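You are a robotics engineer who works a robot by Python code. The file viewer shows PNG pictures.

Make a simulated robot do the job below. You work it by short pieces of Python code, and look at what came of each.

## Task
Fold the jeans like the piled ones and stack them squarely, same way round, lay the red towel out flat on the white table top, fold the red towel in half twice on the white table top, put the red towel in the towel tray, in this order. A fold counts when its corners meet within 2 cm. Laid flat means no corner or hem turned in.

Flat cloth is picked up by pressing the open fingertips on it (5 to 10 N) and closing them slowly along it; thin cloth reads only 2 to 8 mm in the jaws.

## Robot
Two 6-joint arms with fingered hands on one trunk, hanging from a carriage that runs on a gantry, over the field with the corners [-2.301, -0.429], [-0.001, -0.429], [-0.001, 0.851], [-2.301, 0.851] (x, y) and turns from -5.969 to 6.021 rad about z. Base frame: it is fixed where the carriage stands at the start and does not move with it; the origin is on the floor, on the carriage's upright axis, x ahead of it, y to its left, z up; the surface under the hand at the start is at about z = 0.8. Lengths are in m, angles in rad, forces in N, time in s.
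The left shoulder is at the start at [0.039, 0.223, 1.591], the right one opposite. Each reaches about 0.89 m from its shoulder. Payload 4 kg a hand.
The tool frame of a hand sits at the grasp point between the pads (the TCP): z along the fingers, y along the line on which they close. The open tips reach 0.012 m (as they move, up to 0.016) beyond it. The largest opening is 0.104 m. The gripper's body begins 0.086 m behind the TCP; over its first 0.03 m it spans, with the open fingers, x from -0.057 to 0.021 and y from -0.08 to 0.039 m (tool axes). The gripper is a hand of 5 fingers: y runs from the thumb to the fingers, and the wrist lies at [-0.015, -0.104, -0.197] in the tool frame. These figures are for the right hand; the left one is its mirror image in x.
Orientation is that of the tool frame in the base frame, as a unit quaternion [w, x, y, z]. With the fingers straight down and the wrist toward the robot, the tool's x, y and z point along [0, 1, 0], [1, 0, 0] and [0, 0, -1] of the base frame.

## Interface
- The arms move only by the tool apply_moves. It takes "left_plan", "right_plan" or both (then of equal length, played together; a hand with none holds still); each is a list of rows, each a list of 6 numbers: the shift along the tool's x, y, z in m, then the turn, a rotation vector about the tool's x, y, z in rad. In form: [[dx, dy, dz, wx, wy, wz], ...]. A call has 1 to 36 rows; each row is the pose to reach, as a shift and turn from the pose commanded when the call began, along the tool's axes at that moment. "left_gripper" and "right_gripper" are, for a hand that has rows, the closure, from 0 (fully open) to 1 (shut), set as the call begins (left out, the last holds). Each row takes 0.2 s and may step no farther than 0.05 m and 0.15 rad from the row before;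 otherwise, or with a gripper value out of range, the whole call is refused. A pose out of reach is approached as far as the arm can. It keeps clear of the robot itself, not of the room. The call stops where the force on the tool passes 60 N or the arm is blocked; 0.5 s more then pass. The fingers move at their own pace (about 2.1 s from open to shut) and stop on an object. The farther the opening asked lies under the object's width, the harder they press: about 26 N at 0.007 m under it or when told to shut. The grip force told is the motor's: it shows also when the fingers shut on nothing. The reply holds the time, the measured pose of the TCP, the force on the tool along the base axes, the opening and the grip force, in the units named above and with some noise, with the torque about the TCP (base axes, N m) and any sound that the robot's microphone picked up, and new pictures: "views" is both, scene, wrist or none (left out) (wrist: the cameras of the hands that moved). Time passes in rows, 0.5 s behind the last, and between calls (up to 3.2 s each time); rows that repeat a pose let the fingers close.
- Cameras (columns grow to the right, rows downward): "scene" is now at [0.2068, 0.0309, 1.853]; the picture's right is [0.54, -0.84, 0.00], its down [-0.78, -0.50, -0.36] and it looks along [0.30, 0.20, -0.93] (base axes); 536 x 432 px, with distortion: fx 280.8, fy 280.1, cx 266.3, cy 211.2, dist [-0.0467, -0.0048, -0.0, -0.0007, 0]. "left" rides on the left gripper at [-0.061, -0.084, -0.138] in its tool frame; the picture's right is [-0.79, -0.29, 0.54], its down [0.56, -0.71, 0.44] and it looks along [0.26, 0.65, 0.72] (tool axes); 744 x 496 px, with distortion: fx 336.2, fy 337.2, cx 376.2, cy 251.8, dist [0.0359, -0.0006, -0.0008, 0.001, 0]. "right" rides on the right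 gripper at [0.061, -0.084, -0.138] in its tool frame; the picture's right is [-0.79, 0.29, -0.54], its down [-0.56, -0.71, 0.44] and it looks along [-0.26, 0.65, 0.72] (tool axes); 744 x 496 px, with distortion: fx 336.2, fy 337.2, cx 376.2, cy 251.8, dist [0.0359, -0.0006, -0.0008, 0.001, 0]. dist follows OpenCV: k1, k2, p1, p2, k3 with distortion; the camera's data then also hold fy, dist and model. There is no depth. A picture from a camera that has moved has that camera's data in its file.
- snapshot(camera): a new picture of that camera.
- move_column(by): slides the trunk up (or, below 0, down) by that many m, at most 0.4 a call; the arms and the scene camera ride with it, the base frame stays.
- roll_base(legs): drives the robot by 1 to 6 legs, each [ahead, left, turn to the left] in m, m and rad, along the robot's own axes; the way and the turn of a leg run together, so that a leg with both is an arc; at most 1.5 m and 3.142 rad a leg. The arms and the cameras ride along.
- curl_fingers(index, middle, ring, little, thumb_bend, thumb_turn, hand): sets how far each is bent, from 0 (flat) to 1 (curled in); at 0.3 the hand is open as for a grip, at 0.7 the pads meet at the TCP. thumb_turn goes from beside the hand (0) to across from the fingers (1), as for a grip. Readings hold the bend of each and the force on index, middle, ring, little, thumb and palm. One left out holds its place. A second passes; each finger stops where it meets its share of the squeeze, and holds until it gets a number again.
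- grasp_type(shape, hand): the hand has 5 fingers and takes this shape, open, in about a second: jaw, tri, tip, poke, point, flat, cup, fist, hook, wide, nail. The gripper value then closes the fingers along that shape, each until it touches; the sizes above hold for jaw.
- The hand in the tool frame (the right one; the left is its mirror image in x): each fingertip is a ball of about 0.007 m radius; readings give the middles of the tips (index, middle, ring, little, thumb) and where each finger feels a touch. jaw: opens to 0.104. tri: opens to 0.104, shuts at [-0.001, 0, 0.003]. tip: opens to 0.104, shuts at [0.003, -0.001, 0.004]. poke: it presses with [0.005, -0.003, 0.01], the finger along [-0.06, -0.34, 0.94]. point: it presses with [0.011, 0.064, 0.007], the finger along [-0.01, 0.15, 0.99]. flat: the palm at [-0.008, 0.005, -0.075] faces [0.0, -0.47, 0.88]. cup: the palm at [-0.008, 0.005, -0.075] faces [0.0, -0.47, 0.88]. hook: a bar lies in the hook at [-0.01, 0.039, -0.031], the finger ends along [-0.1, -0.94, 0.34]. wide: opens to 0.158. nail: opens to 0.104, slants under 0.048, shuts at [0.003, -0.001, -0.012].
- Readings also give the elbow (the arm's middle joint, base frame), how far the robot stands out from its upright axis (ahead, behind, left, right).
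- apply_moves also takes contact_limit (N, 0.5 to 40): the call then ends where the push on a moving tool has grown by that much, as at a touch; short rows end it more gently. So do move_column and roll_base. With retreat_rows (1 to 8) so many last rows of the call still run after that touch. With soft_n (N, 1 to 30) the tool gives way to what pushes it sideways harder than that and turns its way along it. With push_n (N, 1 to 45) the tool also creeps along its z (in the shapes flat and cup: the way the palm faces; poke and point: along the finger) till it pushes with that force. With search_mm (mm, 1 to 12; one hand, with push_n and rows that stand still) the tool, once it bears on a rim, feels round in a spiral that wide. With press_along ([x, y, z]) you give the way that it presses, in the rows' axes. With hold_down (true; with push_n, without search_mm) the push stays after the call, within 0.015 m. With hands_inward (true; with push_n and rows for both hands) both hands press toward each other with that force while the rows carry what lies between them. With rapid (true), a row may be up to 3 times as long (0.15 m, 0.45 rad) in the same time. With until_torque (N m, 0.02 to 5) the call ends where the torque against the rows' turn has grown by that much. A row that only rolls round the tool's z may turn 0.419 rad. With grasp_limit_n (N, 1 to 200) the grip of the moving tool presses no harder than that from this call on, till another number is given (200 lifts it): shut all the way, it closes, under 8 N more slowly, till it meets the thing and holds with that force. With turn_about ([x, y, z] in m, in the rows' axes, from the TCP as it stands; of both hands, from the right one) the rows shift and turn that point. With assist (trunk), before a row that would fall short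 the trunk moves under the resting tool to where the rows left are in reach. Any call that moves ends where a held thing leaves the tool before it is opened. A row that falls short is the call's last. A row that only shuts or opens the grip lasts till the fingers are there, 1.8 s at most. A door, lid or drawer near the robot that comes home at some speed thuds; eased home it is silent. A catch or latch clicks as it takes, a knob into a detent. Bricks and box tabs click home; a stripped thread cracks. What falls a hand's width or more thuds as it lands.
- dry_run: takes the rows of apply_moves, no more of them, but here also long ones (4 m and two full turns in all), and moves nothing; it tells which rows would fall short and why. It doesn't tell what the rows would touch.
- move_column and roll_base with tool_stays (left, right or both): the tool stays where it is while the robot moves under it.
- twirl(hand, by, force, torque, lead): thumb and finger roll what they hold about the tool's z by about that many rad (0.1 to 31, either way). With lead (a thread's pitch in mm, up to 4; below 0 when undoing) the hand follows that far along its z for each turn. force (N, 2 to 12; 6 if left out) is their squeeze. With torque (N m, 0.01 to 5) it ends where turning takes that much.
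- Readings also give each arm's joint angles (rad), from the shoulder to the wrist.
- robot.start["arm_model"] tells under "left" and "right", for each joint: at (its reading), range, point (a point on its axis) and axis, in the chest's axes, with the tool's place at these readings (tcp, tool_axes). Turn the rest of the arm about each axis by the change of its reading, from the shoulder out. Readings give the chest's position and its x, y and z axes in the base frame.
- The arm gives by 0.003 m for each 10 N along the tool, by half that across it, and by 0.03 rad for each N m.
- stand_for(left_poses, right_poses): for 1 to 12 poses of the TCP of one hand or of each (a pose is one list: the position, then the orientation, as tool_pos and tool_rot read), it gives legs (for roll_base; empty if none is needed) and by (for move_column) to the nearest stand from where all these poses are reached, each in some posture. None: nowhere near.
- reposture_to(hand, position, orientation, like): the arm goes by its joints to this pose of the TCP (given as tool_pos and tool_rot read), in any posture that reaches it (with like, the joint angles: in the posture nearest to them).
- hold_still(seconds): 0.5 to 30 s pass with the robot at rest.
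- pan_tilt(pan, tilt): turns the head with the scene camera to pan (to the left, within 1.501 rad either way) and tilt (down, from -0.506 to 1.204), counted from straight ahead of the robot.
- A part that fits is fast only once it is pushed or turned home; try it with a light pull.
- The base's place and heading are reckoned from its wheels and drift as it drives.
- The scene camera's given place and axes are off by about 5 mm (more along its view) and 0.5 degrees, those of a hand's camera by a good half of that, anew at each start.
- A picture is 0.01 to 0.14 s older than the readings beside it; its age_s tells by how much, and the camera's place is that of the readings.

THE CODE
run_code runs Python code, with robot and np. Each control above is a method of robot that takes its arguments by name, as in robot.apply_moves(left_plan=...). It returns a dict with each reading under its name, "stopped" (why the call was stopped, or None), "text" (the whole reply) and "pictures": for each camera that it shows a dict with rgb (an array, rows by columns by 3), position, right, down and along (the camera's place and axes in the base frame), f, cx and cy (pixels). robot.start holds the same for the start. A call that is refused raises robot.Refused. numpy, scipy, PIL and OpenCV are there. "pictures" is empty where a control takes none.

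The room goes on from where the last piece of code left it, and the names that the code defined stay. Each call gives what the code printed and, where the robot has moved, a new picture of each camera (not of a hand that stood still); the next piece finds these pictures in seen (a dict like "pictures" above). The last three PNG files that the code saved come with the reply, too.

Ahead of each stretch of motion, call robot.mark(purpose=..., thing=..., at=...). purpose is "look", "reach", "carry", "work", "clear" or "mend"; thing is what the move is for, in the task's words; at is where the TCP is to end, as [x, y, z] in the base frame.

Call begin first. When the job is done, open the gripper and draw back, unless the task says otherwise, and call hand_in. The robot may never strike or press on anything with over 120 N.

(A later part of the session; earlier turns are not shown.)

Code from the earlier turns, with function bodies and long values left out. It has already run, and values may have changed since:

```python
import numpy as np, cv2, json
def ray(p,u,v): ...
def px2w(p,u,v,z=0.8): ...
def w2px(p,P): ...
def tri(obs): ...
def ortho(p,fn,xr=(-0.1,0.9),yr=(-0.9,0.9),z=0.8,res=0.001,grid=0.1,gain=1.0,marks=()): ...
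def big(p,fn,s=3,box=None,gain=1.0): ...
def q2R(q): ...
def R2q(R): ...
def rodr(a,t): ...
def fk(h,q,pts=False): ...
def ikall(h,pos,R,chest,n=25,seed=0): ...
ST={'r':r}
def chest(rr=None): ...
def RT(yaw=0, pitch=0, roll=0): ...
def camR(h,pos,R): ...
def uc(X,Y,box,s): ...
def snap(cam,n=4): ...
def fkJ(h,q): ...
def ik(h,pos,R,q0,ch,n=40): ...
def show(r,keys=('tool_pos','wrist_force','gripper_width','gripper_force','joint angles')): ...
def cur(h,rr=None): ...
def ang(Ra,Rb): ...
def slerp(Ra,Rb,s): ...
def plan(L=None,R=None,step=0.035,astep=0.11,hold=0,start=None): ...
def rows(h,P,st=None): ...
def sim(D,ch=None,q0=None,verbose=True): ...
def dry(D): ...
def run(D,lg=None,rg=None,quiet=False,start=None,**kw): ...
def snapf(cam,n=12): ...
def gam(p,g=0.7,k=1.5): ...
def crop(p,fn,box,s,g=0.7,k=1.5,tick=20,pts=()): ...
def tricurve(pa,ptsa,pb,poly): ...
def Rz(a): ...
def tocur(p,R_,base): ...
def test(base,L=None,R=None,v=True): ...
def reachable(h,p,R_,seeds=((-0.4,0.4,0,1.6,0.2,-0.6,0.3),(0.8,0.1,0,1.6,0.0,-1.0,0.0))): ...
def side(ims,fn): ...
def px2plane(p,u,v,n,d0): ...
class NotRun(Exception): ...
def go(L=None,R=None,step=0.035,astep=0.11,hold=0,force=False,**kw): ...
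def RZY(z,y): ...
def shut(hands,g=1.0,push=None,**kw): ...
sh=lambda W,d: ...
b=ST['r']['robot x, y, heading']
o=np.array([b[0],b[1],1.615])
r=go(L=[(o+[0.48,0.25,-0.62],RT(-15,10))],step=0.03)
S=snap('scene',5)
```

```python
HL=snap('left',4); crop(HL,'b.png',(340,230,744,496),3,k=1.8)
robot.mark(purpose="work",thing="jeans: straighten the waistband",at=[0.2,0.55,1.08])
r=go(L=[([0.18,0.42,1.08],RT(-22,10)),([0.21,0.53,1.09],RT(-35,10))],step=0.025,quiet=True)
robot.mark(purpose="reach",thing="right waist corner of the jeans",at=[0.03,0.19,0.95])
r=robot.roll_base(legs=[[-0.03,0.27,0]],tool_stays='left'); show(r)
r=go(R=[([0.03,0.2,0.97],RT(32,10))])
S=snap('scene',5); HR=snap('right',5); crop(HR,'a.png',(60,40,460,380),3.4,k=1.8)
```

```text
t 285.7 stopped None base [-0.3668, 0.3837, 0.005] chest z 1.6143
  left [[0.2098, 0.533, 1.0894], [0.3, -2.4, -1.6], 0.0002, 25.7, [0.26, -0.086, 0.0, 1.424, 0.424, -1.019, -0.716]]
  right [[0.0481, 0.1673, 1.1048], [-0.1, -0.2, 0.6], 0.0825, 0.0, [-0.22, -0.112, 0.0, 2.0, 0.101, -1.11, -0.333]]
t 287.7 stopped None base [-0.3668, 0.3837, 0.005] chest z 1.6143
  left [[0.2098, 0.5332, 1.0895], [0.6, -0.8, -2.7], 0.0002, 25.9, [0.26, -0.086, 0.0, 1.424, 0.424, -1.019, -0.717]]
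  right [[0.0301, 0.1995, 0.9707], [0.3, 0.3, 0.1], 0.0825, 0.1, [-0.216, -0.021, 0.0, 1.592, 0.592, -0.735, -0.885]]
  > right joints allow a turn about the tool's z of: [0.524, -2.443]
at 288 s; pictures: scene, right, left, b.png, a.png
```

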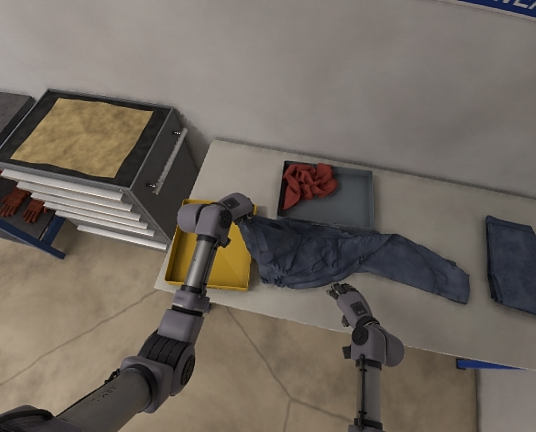

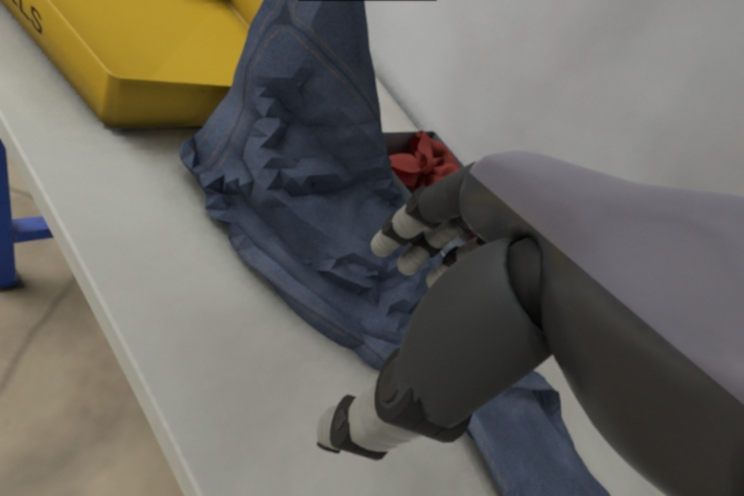

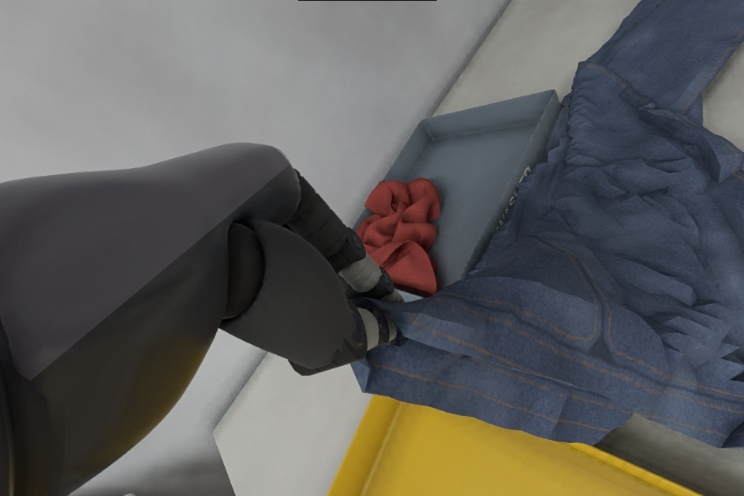

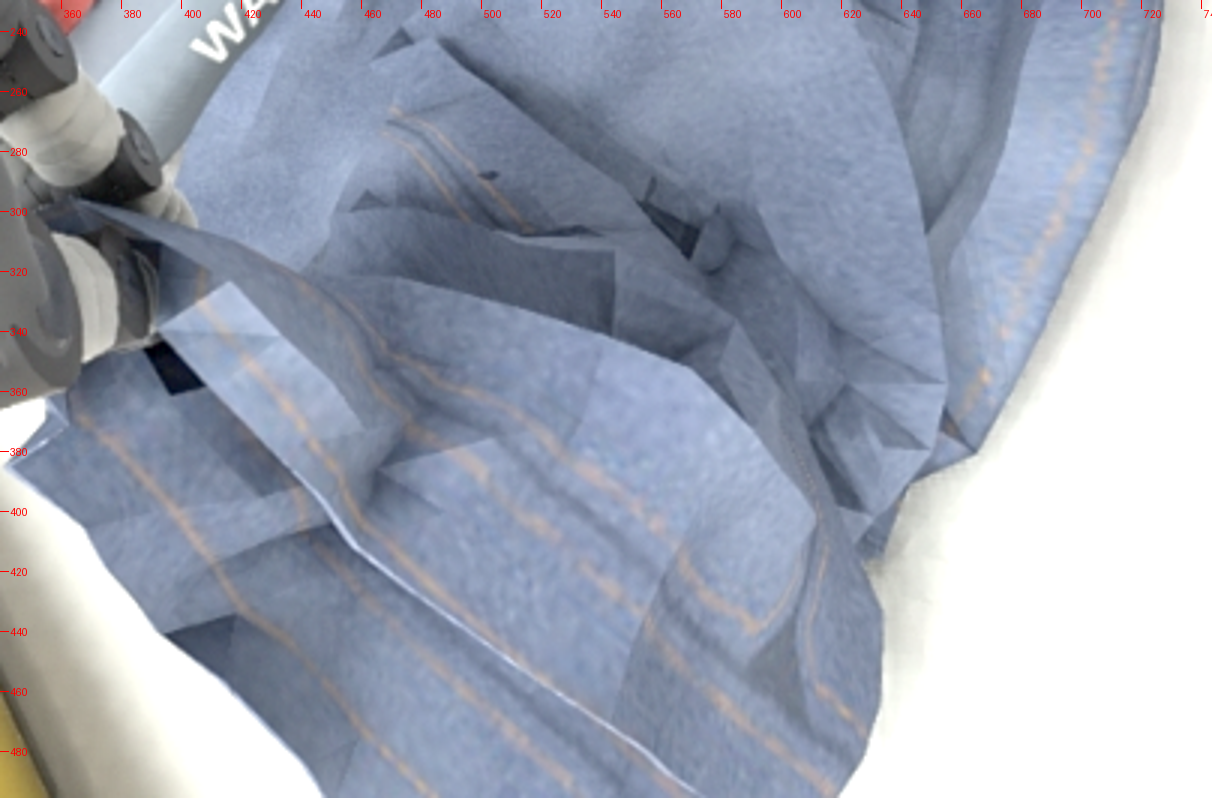

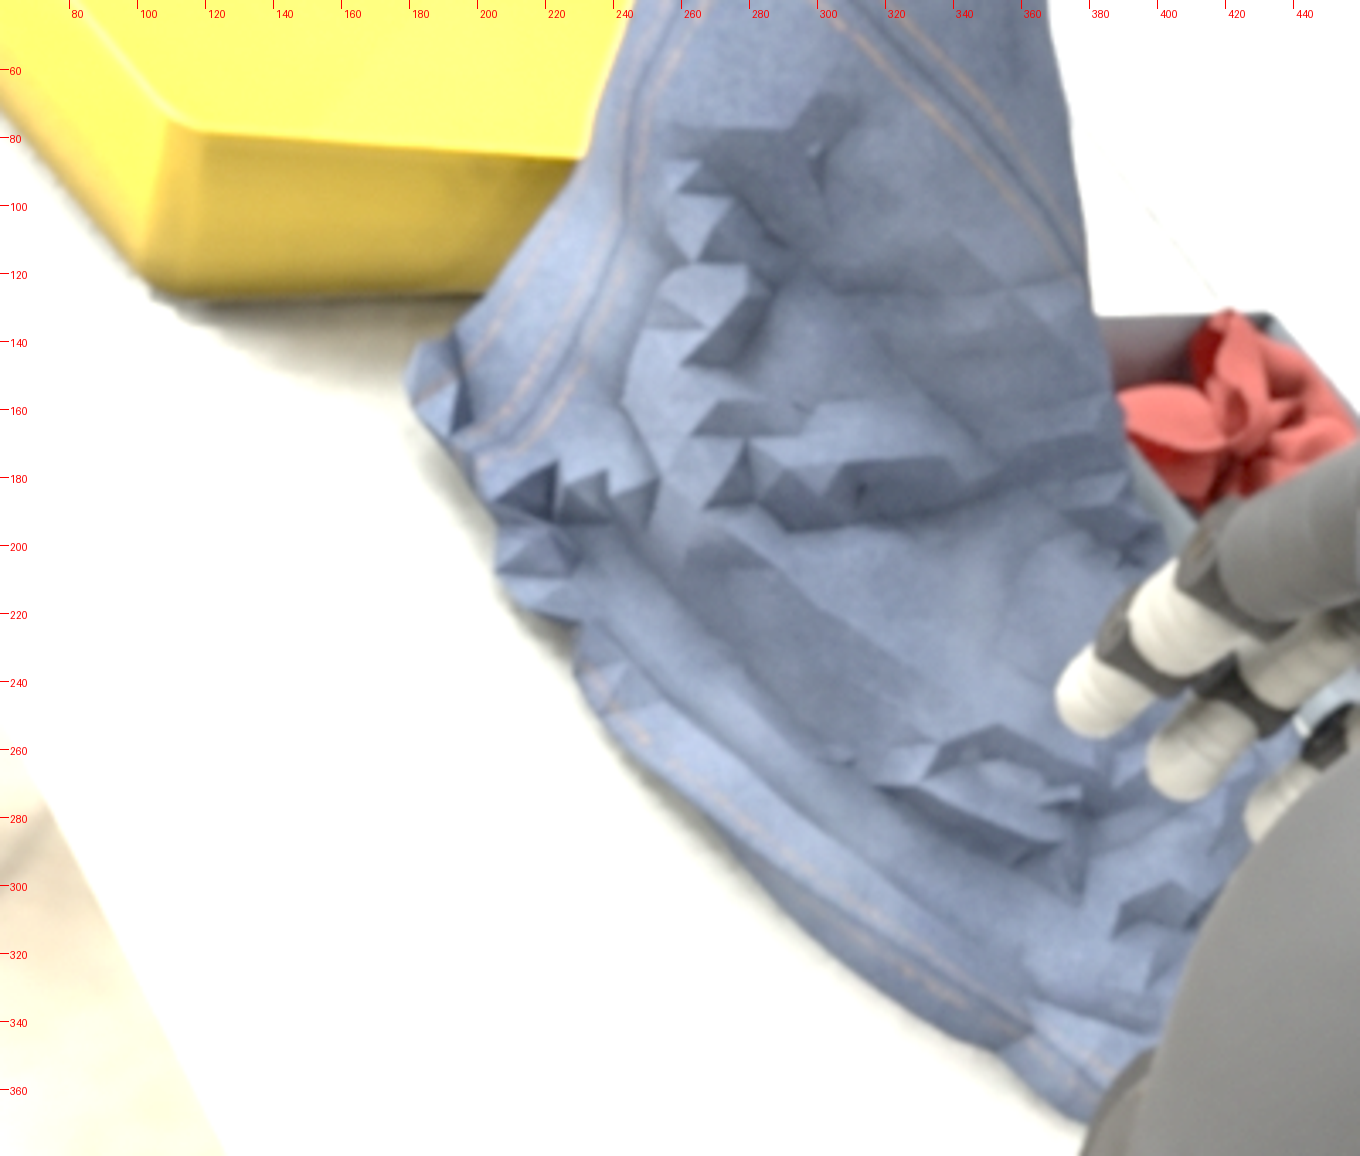

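```python
for uv in ((180,150),(195,138),(198,178),(228,228),(262,268),(232,88)):
    print(uv,[px2w(HR,*uv,z).round(3).tolist() for z in (0.81,0.83,0.86)])
crop(S,'a.png',(240,245,310,300),14,k=2.0,tick=5,pts=[px2w(HR,180,150,z) for z in (0.81,0.83,0.85)]+[px2w(HR,232,88,z) for z in (0.86,0.88,0.90)])
def relik(h,p,R_,base,q0):
    ch=(np.array([base[0],base[1],base[3]]),Rz(base[2])); return ik(h,p,R_,q0,ch)
def bodyok(q): return q[1]>(-0.15 if q[0]<0.3 else -0.15-0.25*min(1,(q[0]-0.3)/0.6))
qL=ST['r']['left_joint angles']; qR=ST['r']['right_joint angles']
for cz in (1.45,1.53):
 for bx in (-0.35,-0.42,-0.48):
  for by in (0.5,0.55,0.6):
    s=''
    for yaw in (20,35,50):
        q,e=relik('right',[0.12,0.44,0.825],RT(yaw,18),(bx,by,0,cz),qR); s+=' R%d:%s'%(yaw,'%.2f'%q[1] if e<2e-3 and bodyok(q) else '-')
    for yaw in (-45,-65):
        q,e=relik('left',[0.22,0.56,1.07],RT(yaw,25),(bx,by,0,cz),qL); s+=' L%d:%s'%(yaw,'%.2f'%q[1] if e<2e-3 and bodyok(q) else '-')
    print(cz,bx,by,s)
```

```text
(180, 150) [[0.096, 0.471, 0.81], [0.083, 0.451, 0.83], [0.062, 0.422, 0.86]]
(195, 138) [[0.121, 0.49, 0.81], [0.106, 0.469, 0.83], [0.083, 0.437, 0.86]]
(198, 178) [[0.097, 0.432, 0.81], [0.083, 0.415, 0.83], [0.063, 0.39, 0.86]]
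(228, 228) [[0.096, 0.366, 0.81], [0.082, 0.353, 0.83], [0.062, 0.335, 0.86]]
(262, 268) [[0.105, 0.312, 0.81], [0.091, 0.304, 0.83], [0.07, 0.291, 0.86]]
(232, 88) [[0.221, 0.59, 0.81], [0.198, 0.562, 0.83], [0.165, 0.52, 0.86]]
1.45 -0.35 0.5  R20:- R35:- R50:- L-45:- L-65:-0.09
1.45 -0.35 0.55  R20:- R35:-0.13 R50:-0.04 L-45:- L-65:-
1.45 -0.35 0.6  R20:-0.11 R35:-0.01 R50:0.07 L-45:- L-65:-
1.45 -0.42 0.5  R20:- R35:- R50:-0.13 L-45:-0.19 L-65:-0.07
1.45 -0.42 0.55  R20:- R35:-0.11 R50:-0.03 L-45:- L-65:-0.18
1.45 -0.42 0.6  R20:-0.10 R35:-0.00 R50:0.07 L-45:- L-65:-0.28
1.45 -0.48 0.5  R20:- R35:-0.17 R50:-0.10 L-45:-0.15 L-65:-0.05
1.45 -0.48 0.55  R20:- R35:-0.09 R50:-0.01 L-45:-0.25 L-65:-0.14
1.45 -0.48 0.6  R20:-0.08 R35:0.01 R50:0.07 L-45:- L-65:-0.22
1.53 -0.35 0.5  R20:- R35:- R50:-0.10 L-45:- L-65:-0.07
1.53 -0.35 0.55  R20:- R35:-0.07 R50:-0.01 L-45:- L-65:-
1.53 -0.35 0.6  R20:-0.06 R35:0.03 R50:0.08 L-45:- L-65:-
1.53 -0.42 0.5  R20:- R35:- R50:- L-45:-0.15 L-65:-0.05
1.53 -0.42 0.55  R20:-0.12 R35:-0.03 R50:- L-45:- L-65:-0.15
1.53 -0.42 0.6  R20:-0.03 R35:0.06 R50:- L-45:- L-65:-0.23
1.53 -0.48 0.5  R20:- R35:- R50:- L-45:-0.12 L-65:-
1.53 -0.48 0.55  R20:- R35:- R50:- L-45:-0.21 L-65:-
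1.53 -0.48 0.6  R20:- R35:- R50:- L-45:-0.29 L-65:-
at 288 s; pictures: a.png
```

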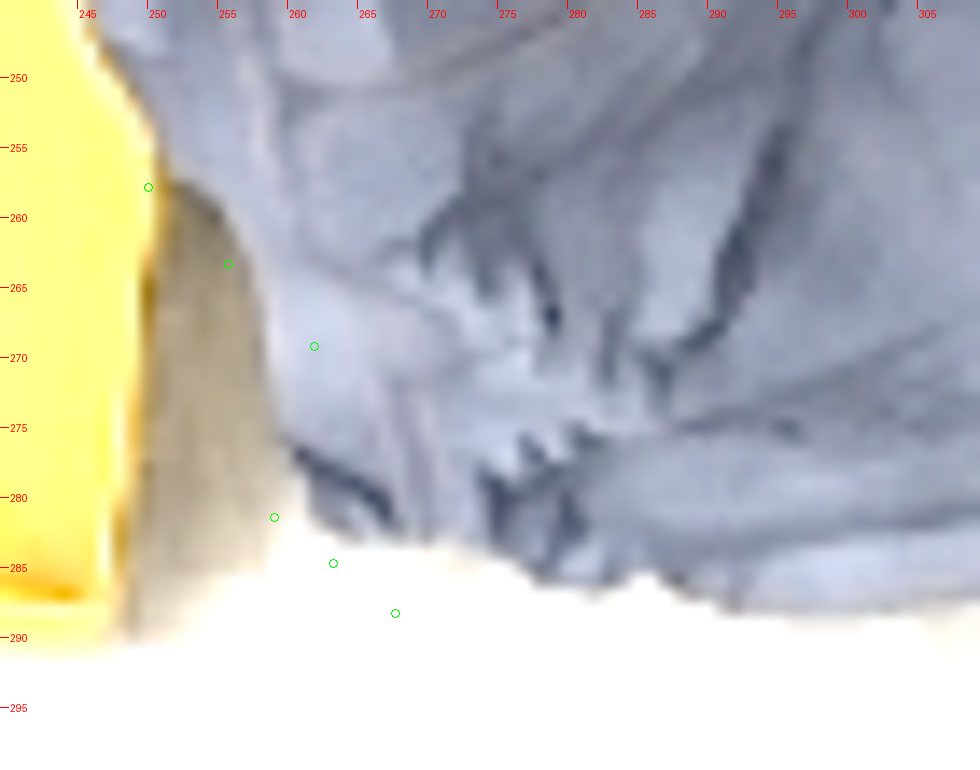

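```python
PL=([0.22,0.58,1.06],RT(-50,22)); B=(-0.42,0.56,0.005,1.49)
ok=test(B,L=[PL,PL,PL],R=[([0.02,0.38,0.93],RT(30,12)),([0.08,0.43,0.88],RT(28,16)),([0.12,0.44,0.82],RT(28,18))])
if ok:
    r=go(L=[PL],R=[([0.03,0.2,1.05],RT(30,12))],step=0.02,quiet=True)
    r=robot.move_column(by=-0.124,tool_stays='left'); ST['r']=r
    b=r['robot x, y, heading']
    r=robot.roll_base(legs=[[-0.42-b[0],0.56-b[1],0]],tool_stays='left'); show(r)
    HRa=snap('right',4)
    r=go(R=[([0.055,0.42,0.89],RT(28,16))],step=0.025,rg=0.3)
    S=snap('scene',5); HR=snap('right',5); A=crop(HRa,None,(200,150,450,400),3,k=1.8); B_=crop(HR,None,(200,150,450,400),3,k=1.8); side([A,B_],'a.png')
```

```text
sim left n 7 maxdq 0.07 end [ 0.49 -0.24  0.    1.29  0.56 -1.09 -0.93] min|q5| 1.05 bad []
 sim right n 7 maxdq 0.33 end [ 0.22 -0.1   0.    0.97  0.81 -0.44 -1.12] min|q5| 0.44 bad []
   every row is in reach
t 295.9 stopped None base [-0.4159, 0.5513, 0.006] chest z 1.4901
  left [[0.2201, 0.5787, 1.0598], [0.5, -1.8, -2.0], 0.0002, 26.1, [0.485, -0.232, 0.0, 1.299, 0.571, -1.093, -0.93]]
  right [[-0.0257, 0.3747, 0.9259], [0.3, 0.6, -0.7], 0.0825, 0.1, [-0.298, -0.045, 0.0, 1.888, 0.471, -0.883, -0.716]]
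t 297.4 stopped None base [-0.416, 0.5514, 0.006] chest z 1.4902
  left [[0.2198, 0.5791, 1.0598], [0.9, -2.2, -2.0], 0.0002, 26.4, [0.485, -0.232, 0.0, 1.3, 0.571, -1.093, -0.93]]
  right [[0.0546, 0.4205, 0.8898], [0.4, 0.3, 1.2], 0.0726, 0.1, [-0.075, -0.14, 0.0, 1.545, 0.463, -0.707, -0.791]]
  > right joints allow a turn about the tool's z of: [0.175, -2.618]
at 298 s; pictures: scene, right, left, a.png
```

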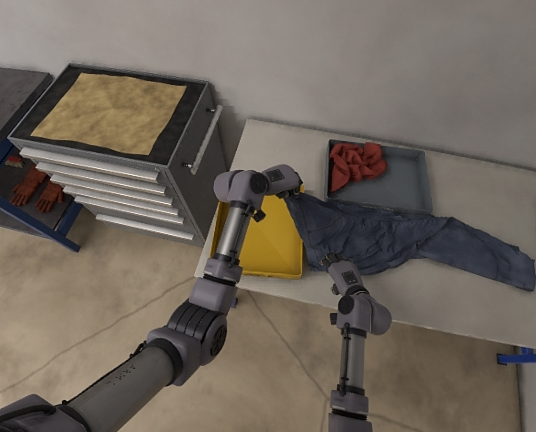

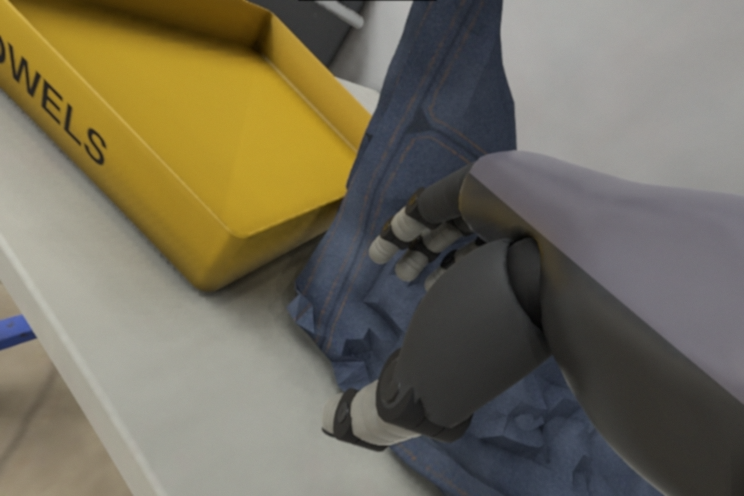

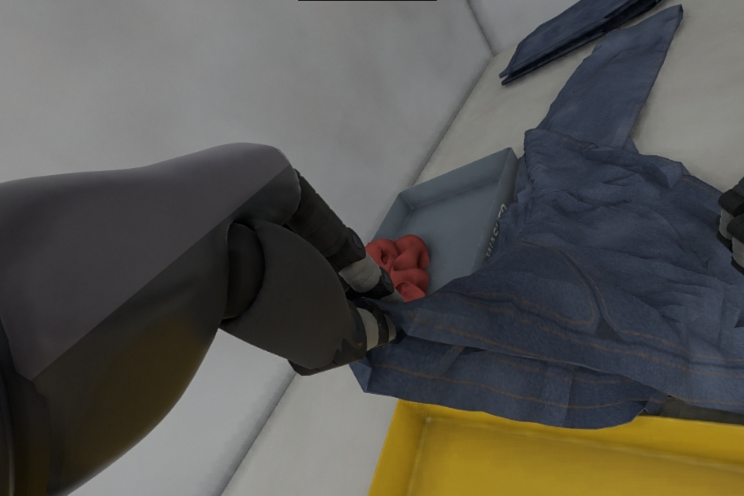

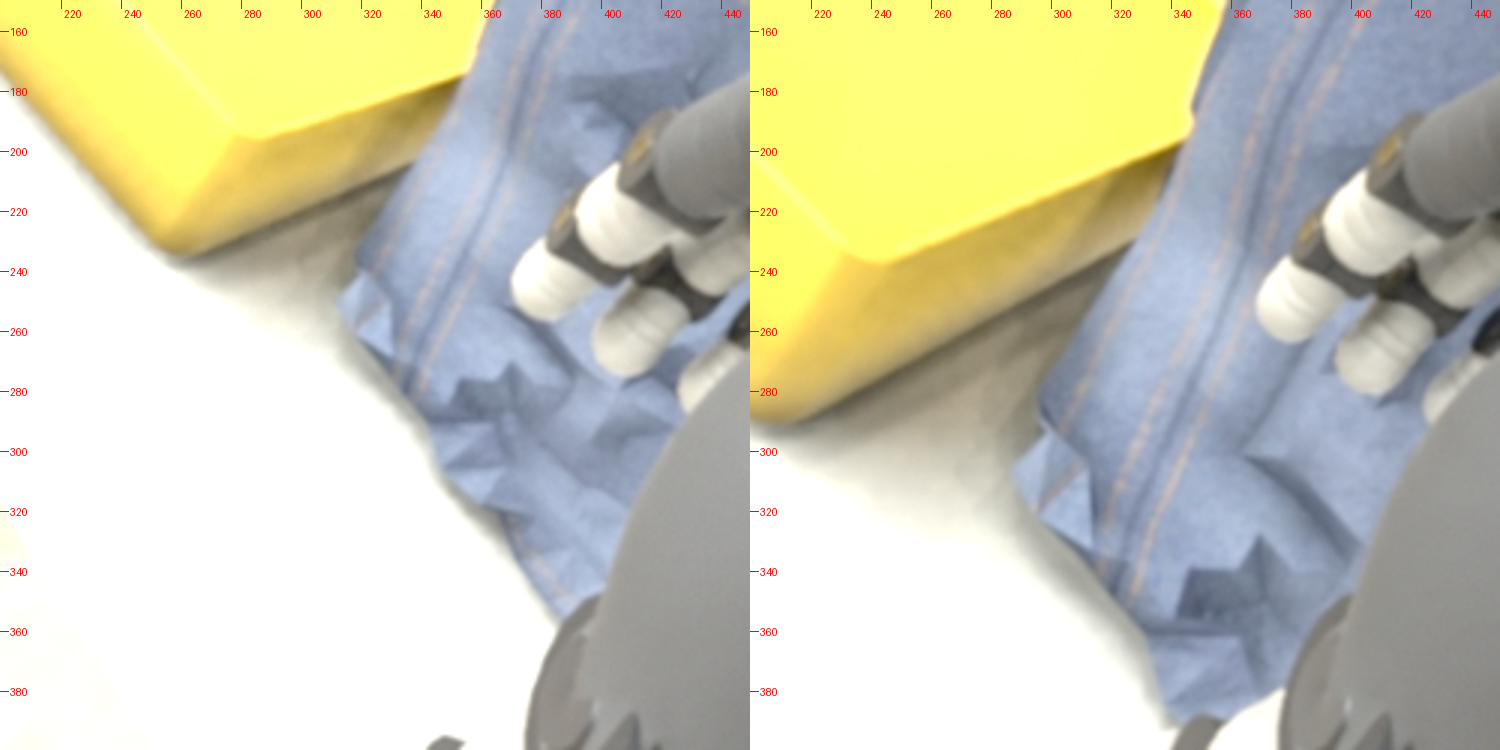

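```python
for a,b_ in (((312,251),(287,306)),((319,237),(296,282)),((336,281),(321,345)),((330,264),(314,333)),((371,271),(369,328)),((371,200),(366,232)),((350,286),(341,356)),((258,233),(206,290))):
    print(a,tri([(HRa,*a),(HR,*b_)]))
```

```text
(312, 251) (array([0.084, 0.467, 0.815]), [0.0003521194437726244, 0.00035211944377250347])
(319, 237) (array([0.112, 0.483, 0.808]), [6.524980134014002e-05, 6.524980134018718e-05])
(336, 281) (array([0.095, 0.431, 0.806]), [3.606566981230797e-05, 3.606566981232804e-05])
(330, 264) (array([0.059, 0.437, 0.848]), [0.0005038860545166435, 0.0005038860545165724])
(371, 271) (array([0.12 , 0.418, 0.831]), [1.7455540520732863e-05, 1.745554052079969e-05])
(371, 200) (array([0.129, 0.473, 0.877]), [0.00012661888285617217, 0.00012661888285612954])
(350, 286) (array([0.086, 0.416, 0.826]), [0.00023283537919826662, 0.00023283537919829934])
(258, 233) (array([0.041, 0.501, 0.815]), [0.0008776219866557861, 0.0008776219866556818])
at 298 s; pictures: none, as the robot has not moved
```

```python
G=np.array([0.108,0.443,0.819]); Rg=RT(27,7); pl,Rl=cur('left')
robot.mark(purpose="reach",thing="right waist corner of the jeans",at=G.tolist())
r=go(L=[(pl+[0,-0.003,-0.015],Rl),(pl+[0,-0.005,-0.035],Rl)],R=[(G+[-0.012,-0.006,0.05],Rg),(G+[-0.004,-0.002,0.018],Rg)],step=0.02,quiet=True)
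r=go(R=[(G+[0,0,-0.012],Rg)],step=0.01,contact_limit=6)
r=shut(['right'],push=6); show(r)
```

```text
t 301.1 stopped stopped in row 4 (right hand): the force on the tool changed by as much as was asked; the commanded pose now lies on the row's line, as far along as the tool got base [-0.416, 0.5514, 0.006] chest z 1.4901
  left [[0.2191, 0.5729, 1.0258], [-0.7, -0.9, -1.5], 0.0002, 25.7, [0.49, -0.225, 0.0, 1.187, 0.613, -1.004, -1.002]]
  right [[0.1077, 0.4408, 0.8176], [-0.2, 1.4, 4.4], 0.0754, 0.0, [0.239, -0.169, 0.0, 0.955, 0.34, -0.524, -0.723]]
  > right joints allow a turn about the tool's z of: [0.0, -0.873]
  > stopped in row 4 (right hand): the force on the tool changed by as much as was asked; the commanded pose now lies on the row's line, as far along as the tool got
t 304.7 stopped None base [-0.416, 0.5514, 0.006] chest z 1.4902
  left [[0.2191, 0.5728, 1.0258], [-0.1, -0.9, -1.5], 0.0002, 25.6, [0.49, -0.225, 0.0, 1.187, 0.613, -1.004, -1.002]]
  right [[0.1095, 0.4414, 0.8159], [-0.5, 0.7, 6.8], 0.0, 26.4, [0.246, -0.169, 0.0, 0.939, 0.344, -0.513, -0.728]]
  > right joints allow a turn about the tool's z of: [0.0, -0.698]
at 305 s; pictures: scene, right, left
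```

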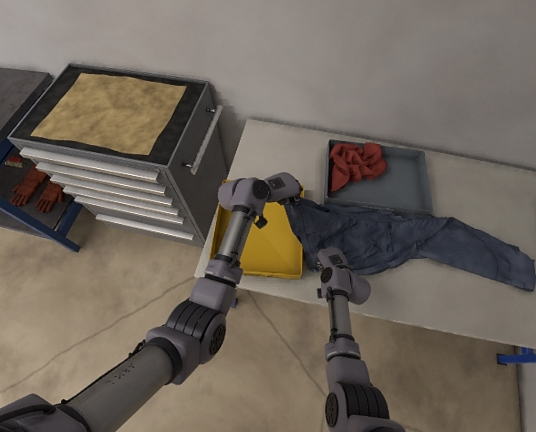

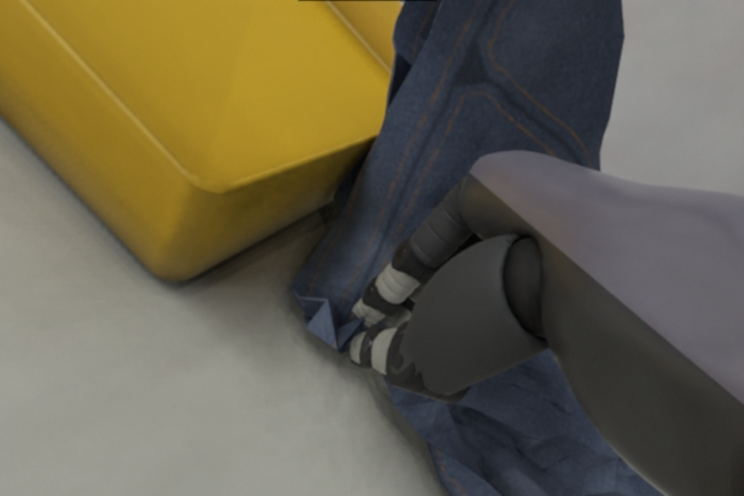

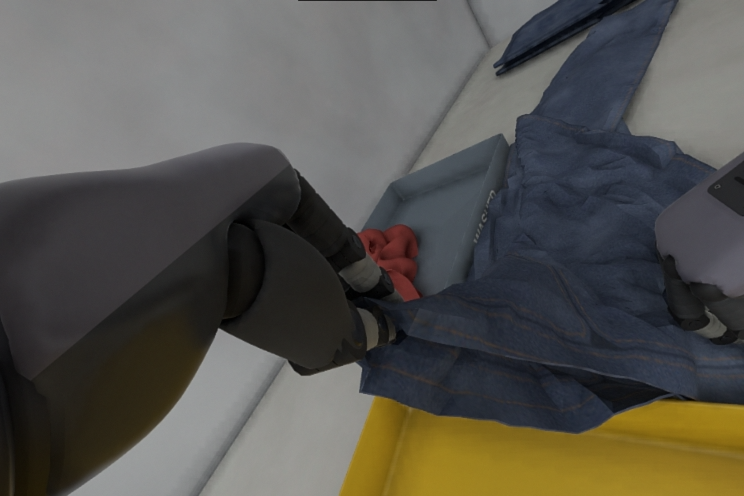

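```python
crop(seen['right'],'a.png',(270,250,450,420),5,k=1.8)
robot.mark(purpose="work",thing="jeans: hang them from both waist corners",at=[0.12,0.3,1.05])
r=go(R=[([0.105,0.425,0.86],RT(27,7)),([0.10,0.39,0.92],RT(30,10))],step=0.02)
```

```text
t 306.6 stopped None base [-0.416, 0.5514, 0.006] chest z 1.4901
  left [[0.2189, 0.573, 1.0258], [0.5, 0.2, -0.9], 0.0002, 26.2, [0.49, -0.225, 0.0, 1.187, 0.613, -1.004, -1.002]]
  right [[0.0989, 0.391, 0.918], [0.0, -0.5, -2.1], 0.0, 25.8, [0.075, -0.082, 0.0, 1.501, 0.398, -0.885, -0.686]]
  > right joints allow a turn about the tool's z of: [0.349, -2.269]
at 307 s; pictures: scene, right, a.png
```

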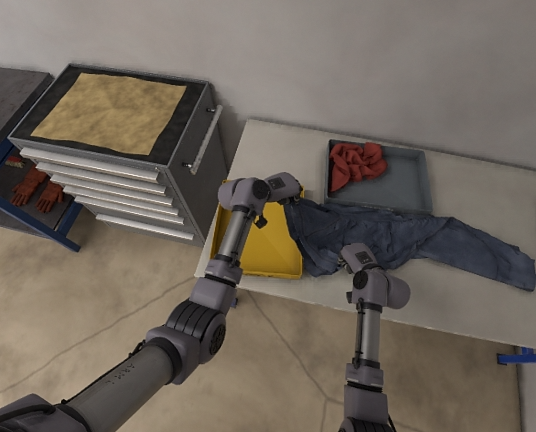

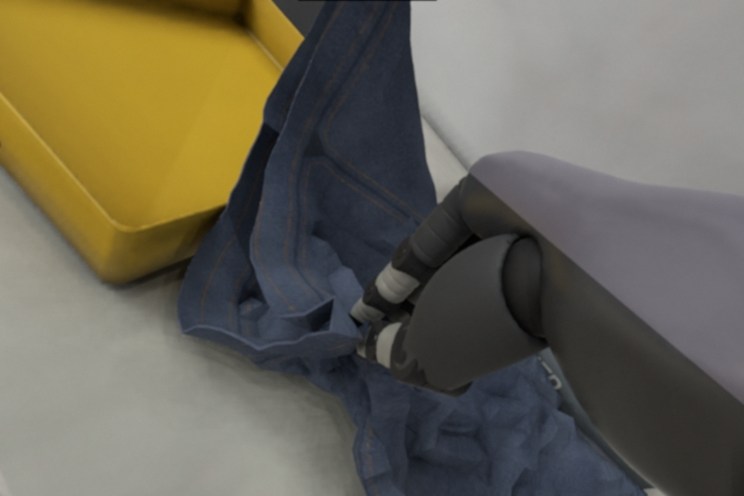

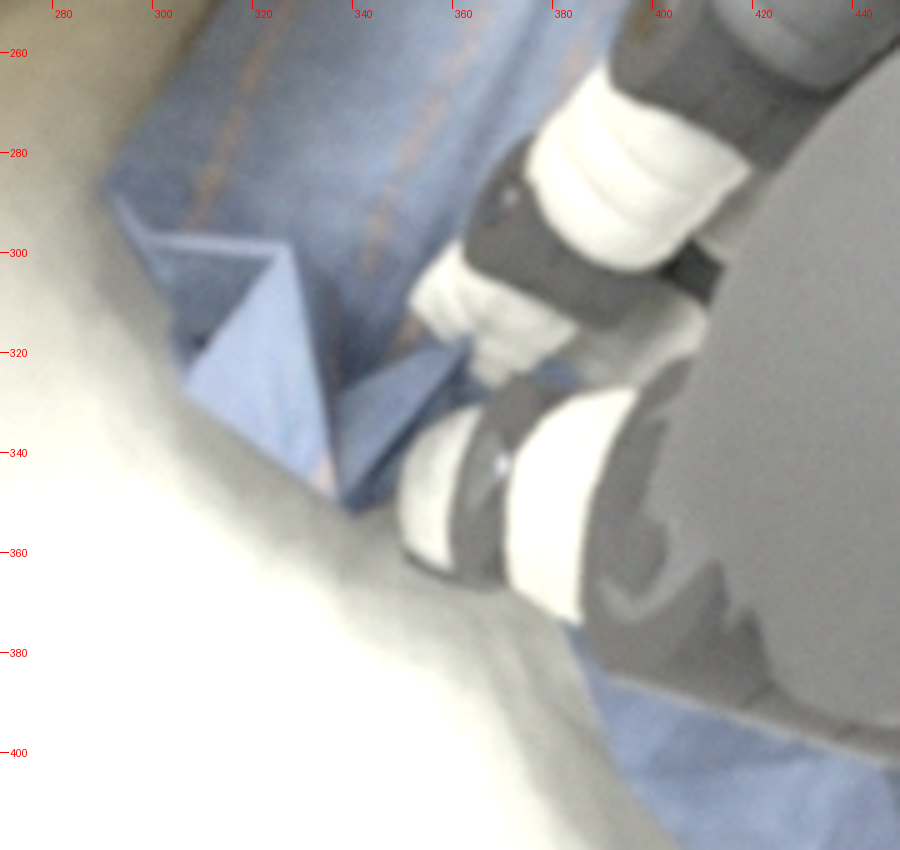

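```python
def O():
    r=ST['r']; b=r['robot x, y, heading']; return np.array([b[0],b[1],r['chest position'][2]])
o=O(); RR=RZY([0.45,0.55,-0.7],[0.9,-0.1,0.4]); RLh=RT(-18,32)
r=go(L=[(o+[0.63,0.08,-0.38],RT(-38,22)),(o+[0.63,0.16,-0.22],RT(-20,28))],R=[(o+[0.57,-0.17,-0.42],slerp(cur('right')[1],RR,0.5)),(o+[0.63,-0.16,-0.22],RR)],step=0.03,quiet=True)
r=robot.move_column(by=0.125); ST['r']=r
r=robot.roll_base(legs=[[0,-0.45,0]]); ST['r']=r
o=O(); RR2=RZY([0.55,0.5,-0.6],[0.8,-0.1,0.6]); RL2=RT(-15,45)
r=go(L=[(o+[0.65,0.165,0.24],RL2)],R=[(o+[0.65,-0.165,0.21],RR2)],step=0.03)
r=robot.roll_base(legs=[[0,-0.25,0]]); ST['r']=r
r=robot.pan_tilt(pan=0.0,tilt=0.75); ST['r']=r
S=snap('scene',5); crop(S,'a.png',(110,0,430,380),3.4,k=1.9)
```

```text
t 319.3 stopped None base [-0.4162, 0.1124, 0.001] chest z 1.6146
  left [[0.233, 0.2755, 1.8536], [0.4, -1.6, -4.8], 0.0002, 25.8, [1.482, -0.133, 0.0, 1.593, 0.131, -1.648, -0.019]]
  right [[0.2332, -0.0502, 1.8247], [0.2, 0.3, -2.4], 0.0, 25.8, [1.363, -0.047, 0.0, 1.7, 0.305, -1.63, 0.463]]
  > left joints allow a turn about the tool's z of: [1.745, -1.745]
  > right joints allow a turn about the tool's z of: [1.047, -1.92]
at 323 s; pictures: scene, right, left, a.png
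```

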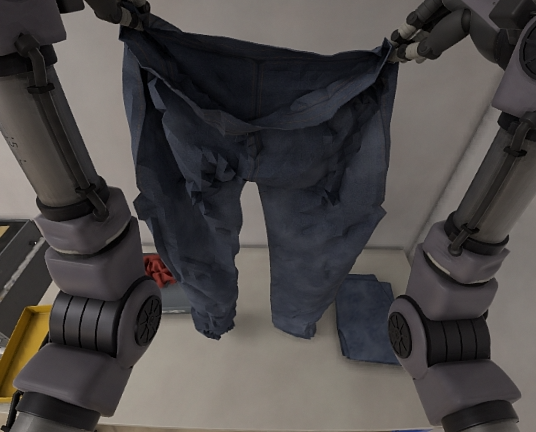

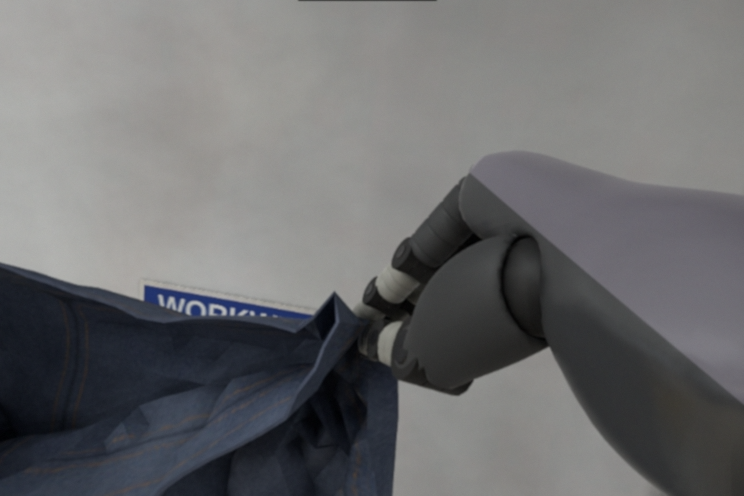

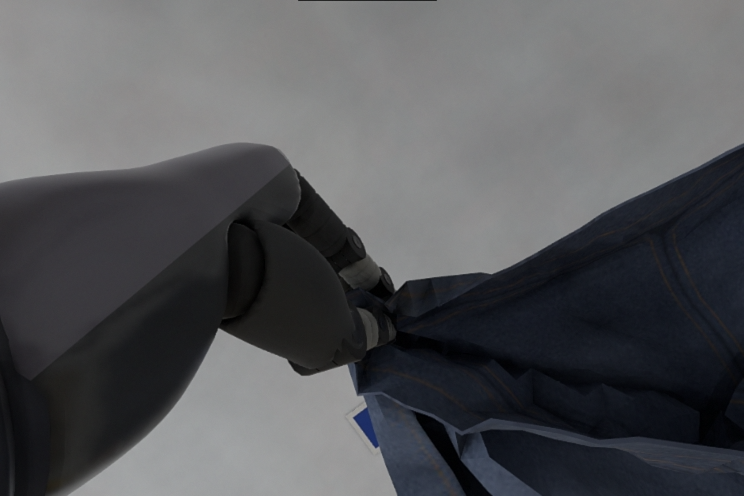

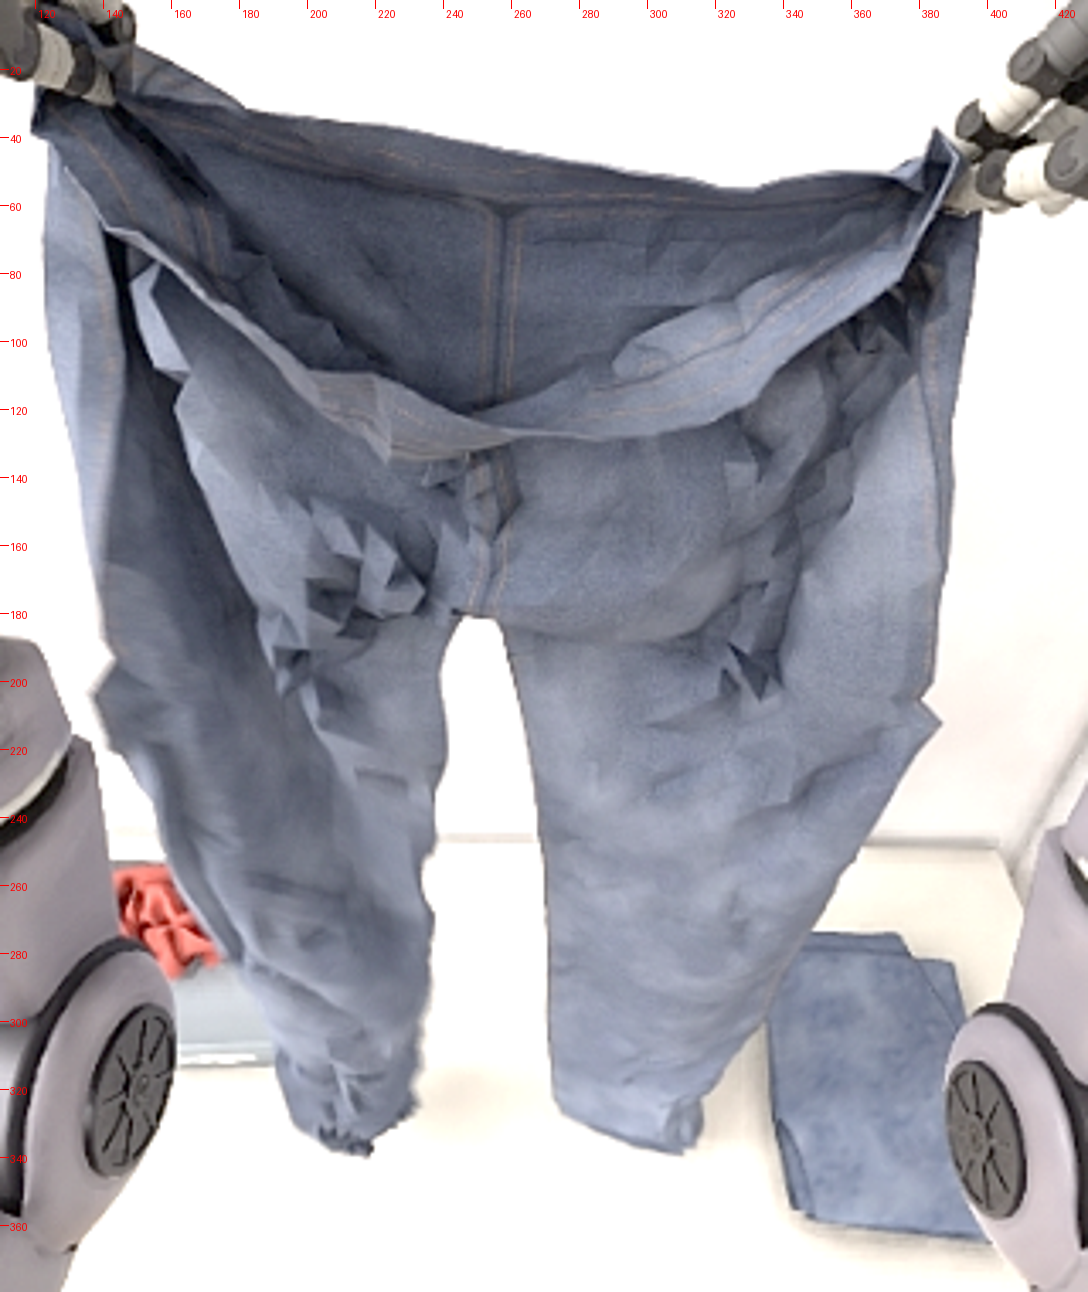

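```python
show(ST['r'])
S=snap('scene',10)
for n,uv in (('band c',(257,47)),('crotch',(251,181)),('R hem in',(272,322)),('R hem out',(311,338)),('L hem',(214,340)),('L hem',(232,325)),('R side',(386,212)),('L side',(137,205))):
    print(n,[px2plane(S,*uv,[1,0,0],x) for x in (0.2,0.24,0.28)])
crop(S,'a.png',(170,260,350,350),8,k=1.9,tick=10)
```

```text
t 322.5 stopped None base [-0.4158, -0.1382, 0.0] chest z 1.6146
  left [[0.2331, 0.0287, 1.8539], [0.2, -1.1, -3.9], 0.0002, 26.2, [1.478, -0.134, 0.0, 1.597, 0.129, -1.646, -0.019]]
  right [[0.2351, -0.2971, 1.8227], [-0.9, 1.4, -2.3], 0.0, 25.7, [1.36, -0.049, 0.0, 1.703, 0.304, -1.628, 0.463]]
band c [array([ 0.2  , -0.124,  1.829]), array([ 0.24 , -0.123,  1.82 ]), array([ 0.28 , -0.122,  1.811])]
crotch [array([ 0.2  , -0.11 ,  1.631]), array([ 0.24 , -0.107,  1.601]), array([ 0.28 , -0.104,  1.571])]
R hem in [array([ 0.2  , -0.152,  1.122]), array([ 0.24 , -0.153,  1.037]), array([ 0.28 , -0.155,  0.952])]
R hem out [array([ 0.2  , -0.278,  1.008]), array([ 0.24 , -0.293,  0.911]), array([ 0.28 , -0.308,  0.814])]
L hem [array([0.2  , 0.034, 0.989]), array([0.24 , 0.053, 0.89 ]), array([0.28 , 0.071, 0.791])]
L hem [array([ 0.2  , -0.034,  1.101]), array([ 0.24 , -0.023,  1.013]), array([ 0.28 , -0.012,  0.926])]
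R side [array([ 0.2  , -0.354,  1.561]), array([ 0.24 , -0.377,  1.524]), array([ 0.28 , -0.401,  1.486])]
L side [array([0.2  , 0.097, 1.577]), array([0.24 , 0.122, 1.541]), array([0.28 , 0.147, 1.505])]
at 326 s; pictures: a.png
```

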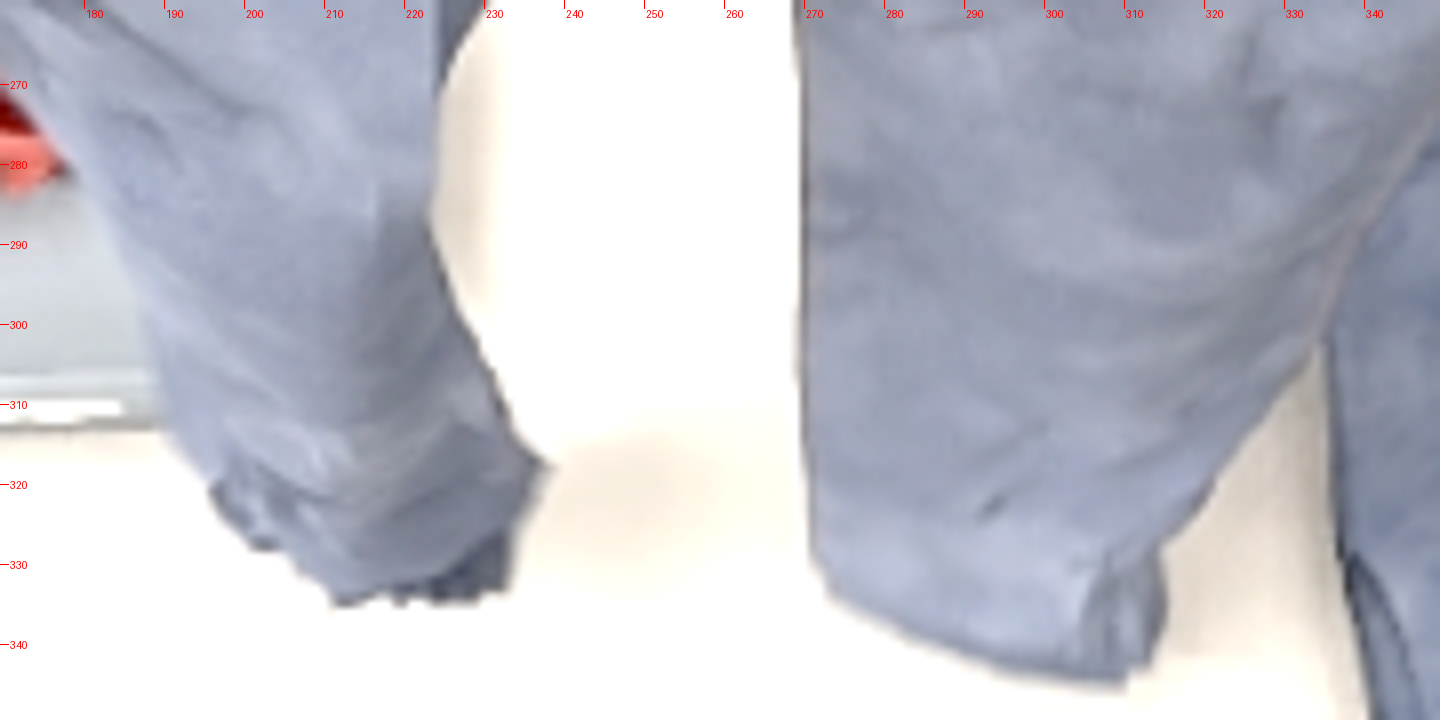

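```python
robot.mark(purpose="work",thing="jeans: draw them flat onto the table",at=[0.64,-0.31,0.84])
r=robot.roll_base(legs=[[-0.33,0,0]]); ST['r']=r
o=O(); RR3=RZY([0.3,0.55,-0.78],[0.95,-0.1,0.3]); RL3=RT(-15,20)
r=go(L=[(o+[0.64,0.172,-0.1],RT(-15,30))],R=[(o+[0.64,-0.172,-0.125],RR)],step=0.03,hold=3)
S=snap('scene',4); crop(S,'a.png',(110,60,430,432),3.2,k=1.9)
```

```text
t 331.6 stopped None base [-0.7429, -0.1415, 0.011] chest z 1.6149
  left [[-0.1082, 0.026, 1.5135], [0.6, -6.7, -3.8], 0.0002, 26.4, [0.719, -0.223, 0.0, 1.963, 0.049, -1.543, -0.201]]
  right [[-0.108, -0.3124, 1.4877], [-0.2, 7.6, -1.9], 0.0, 26.3, [0.555, 0.01, 0.0, 2.021, 0.38, -1.332, 0.414]]
  > left joints allow a turn about the tool's z of: [1.396, -0.175]
  > right joints allow a turn about the tool's z of: [1.396, -2.269]
at 332 s; pictures: scene, right, left, a.png
```

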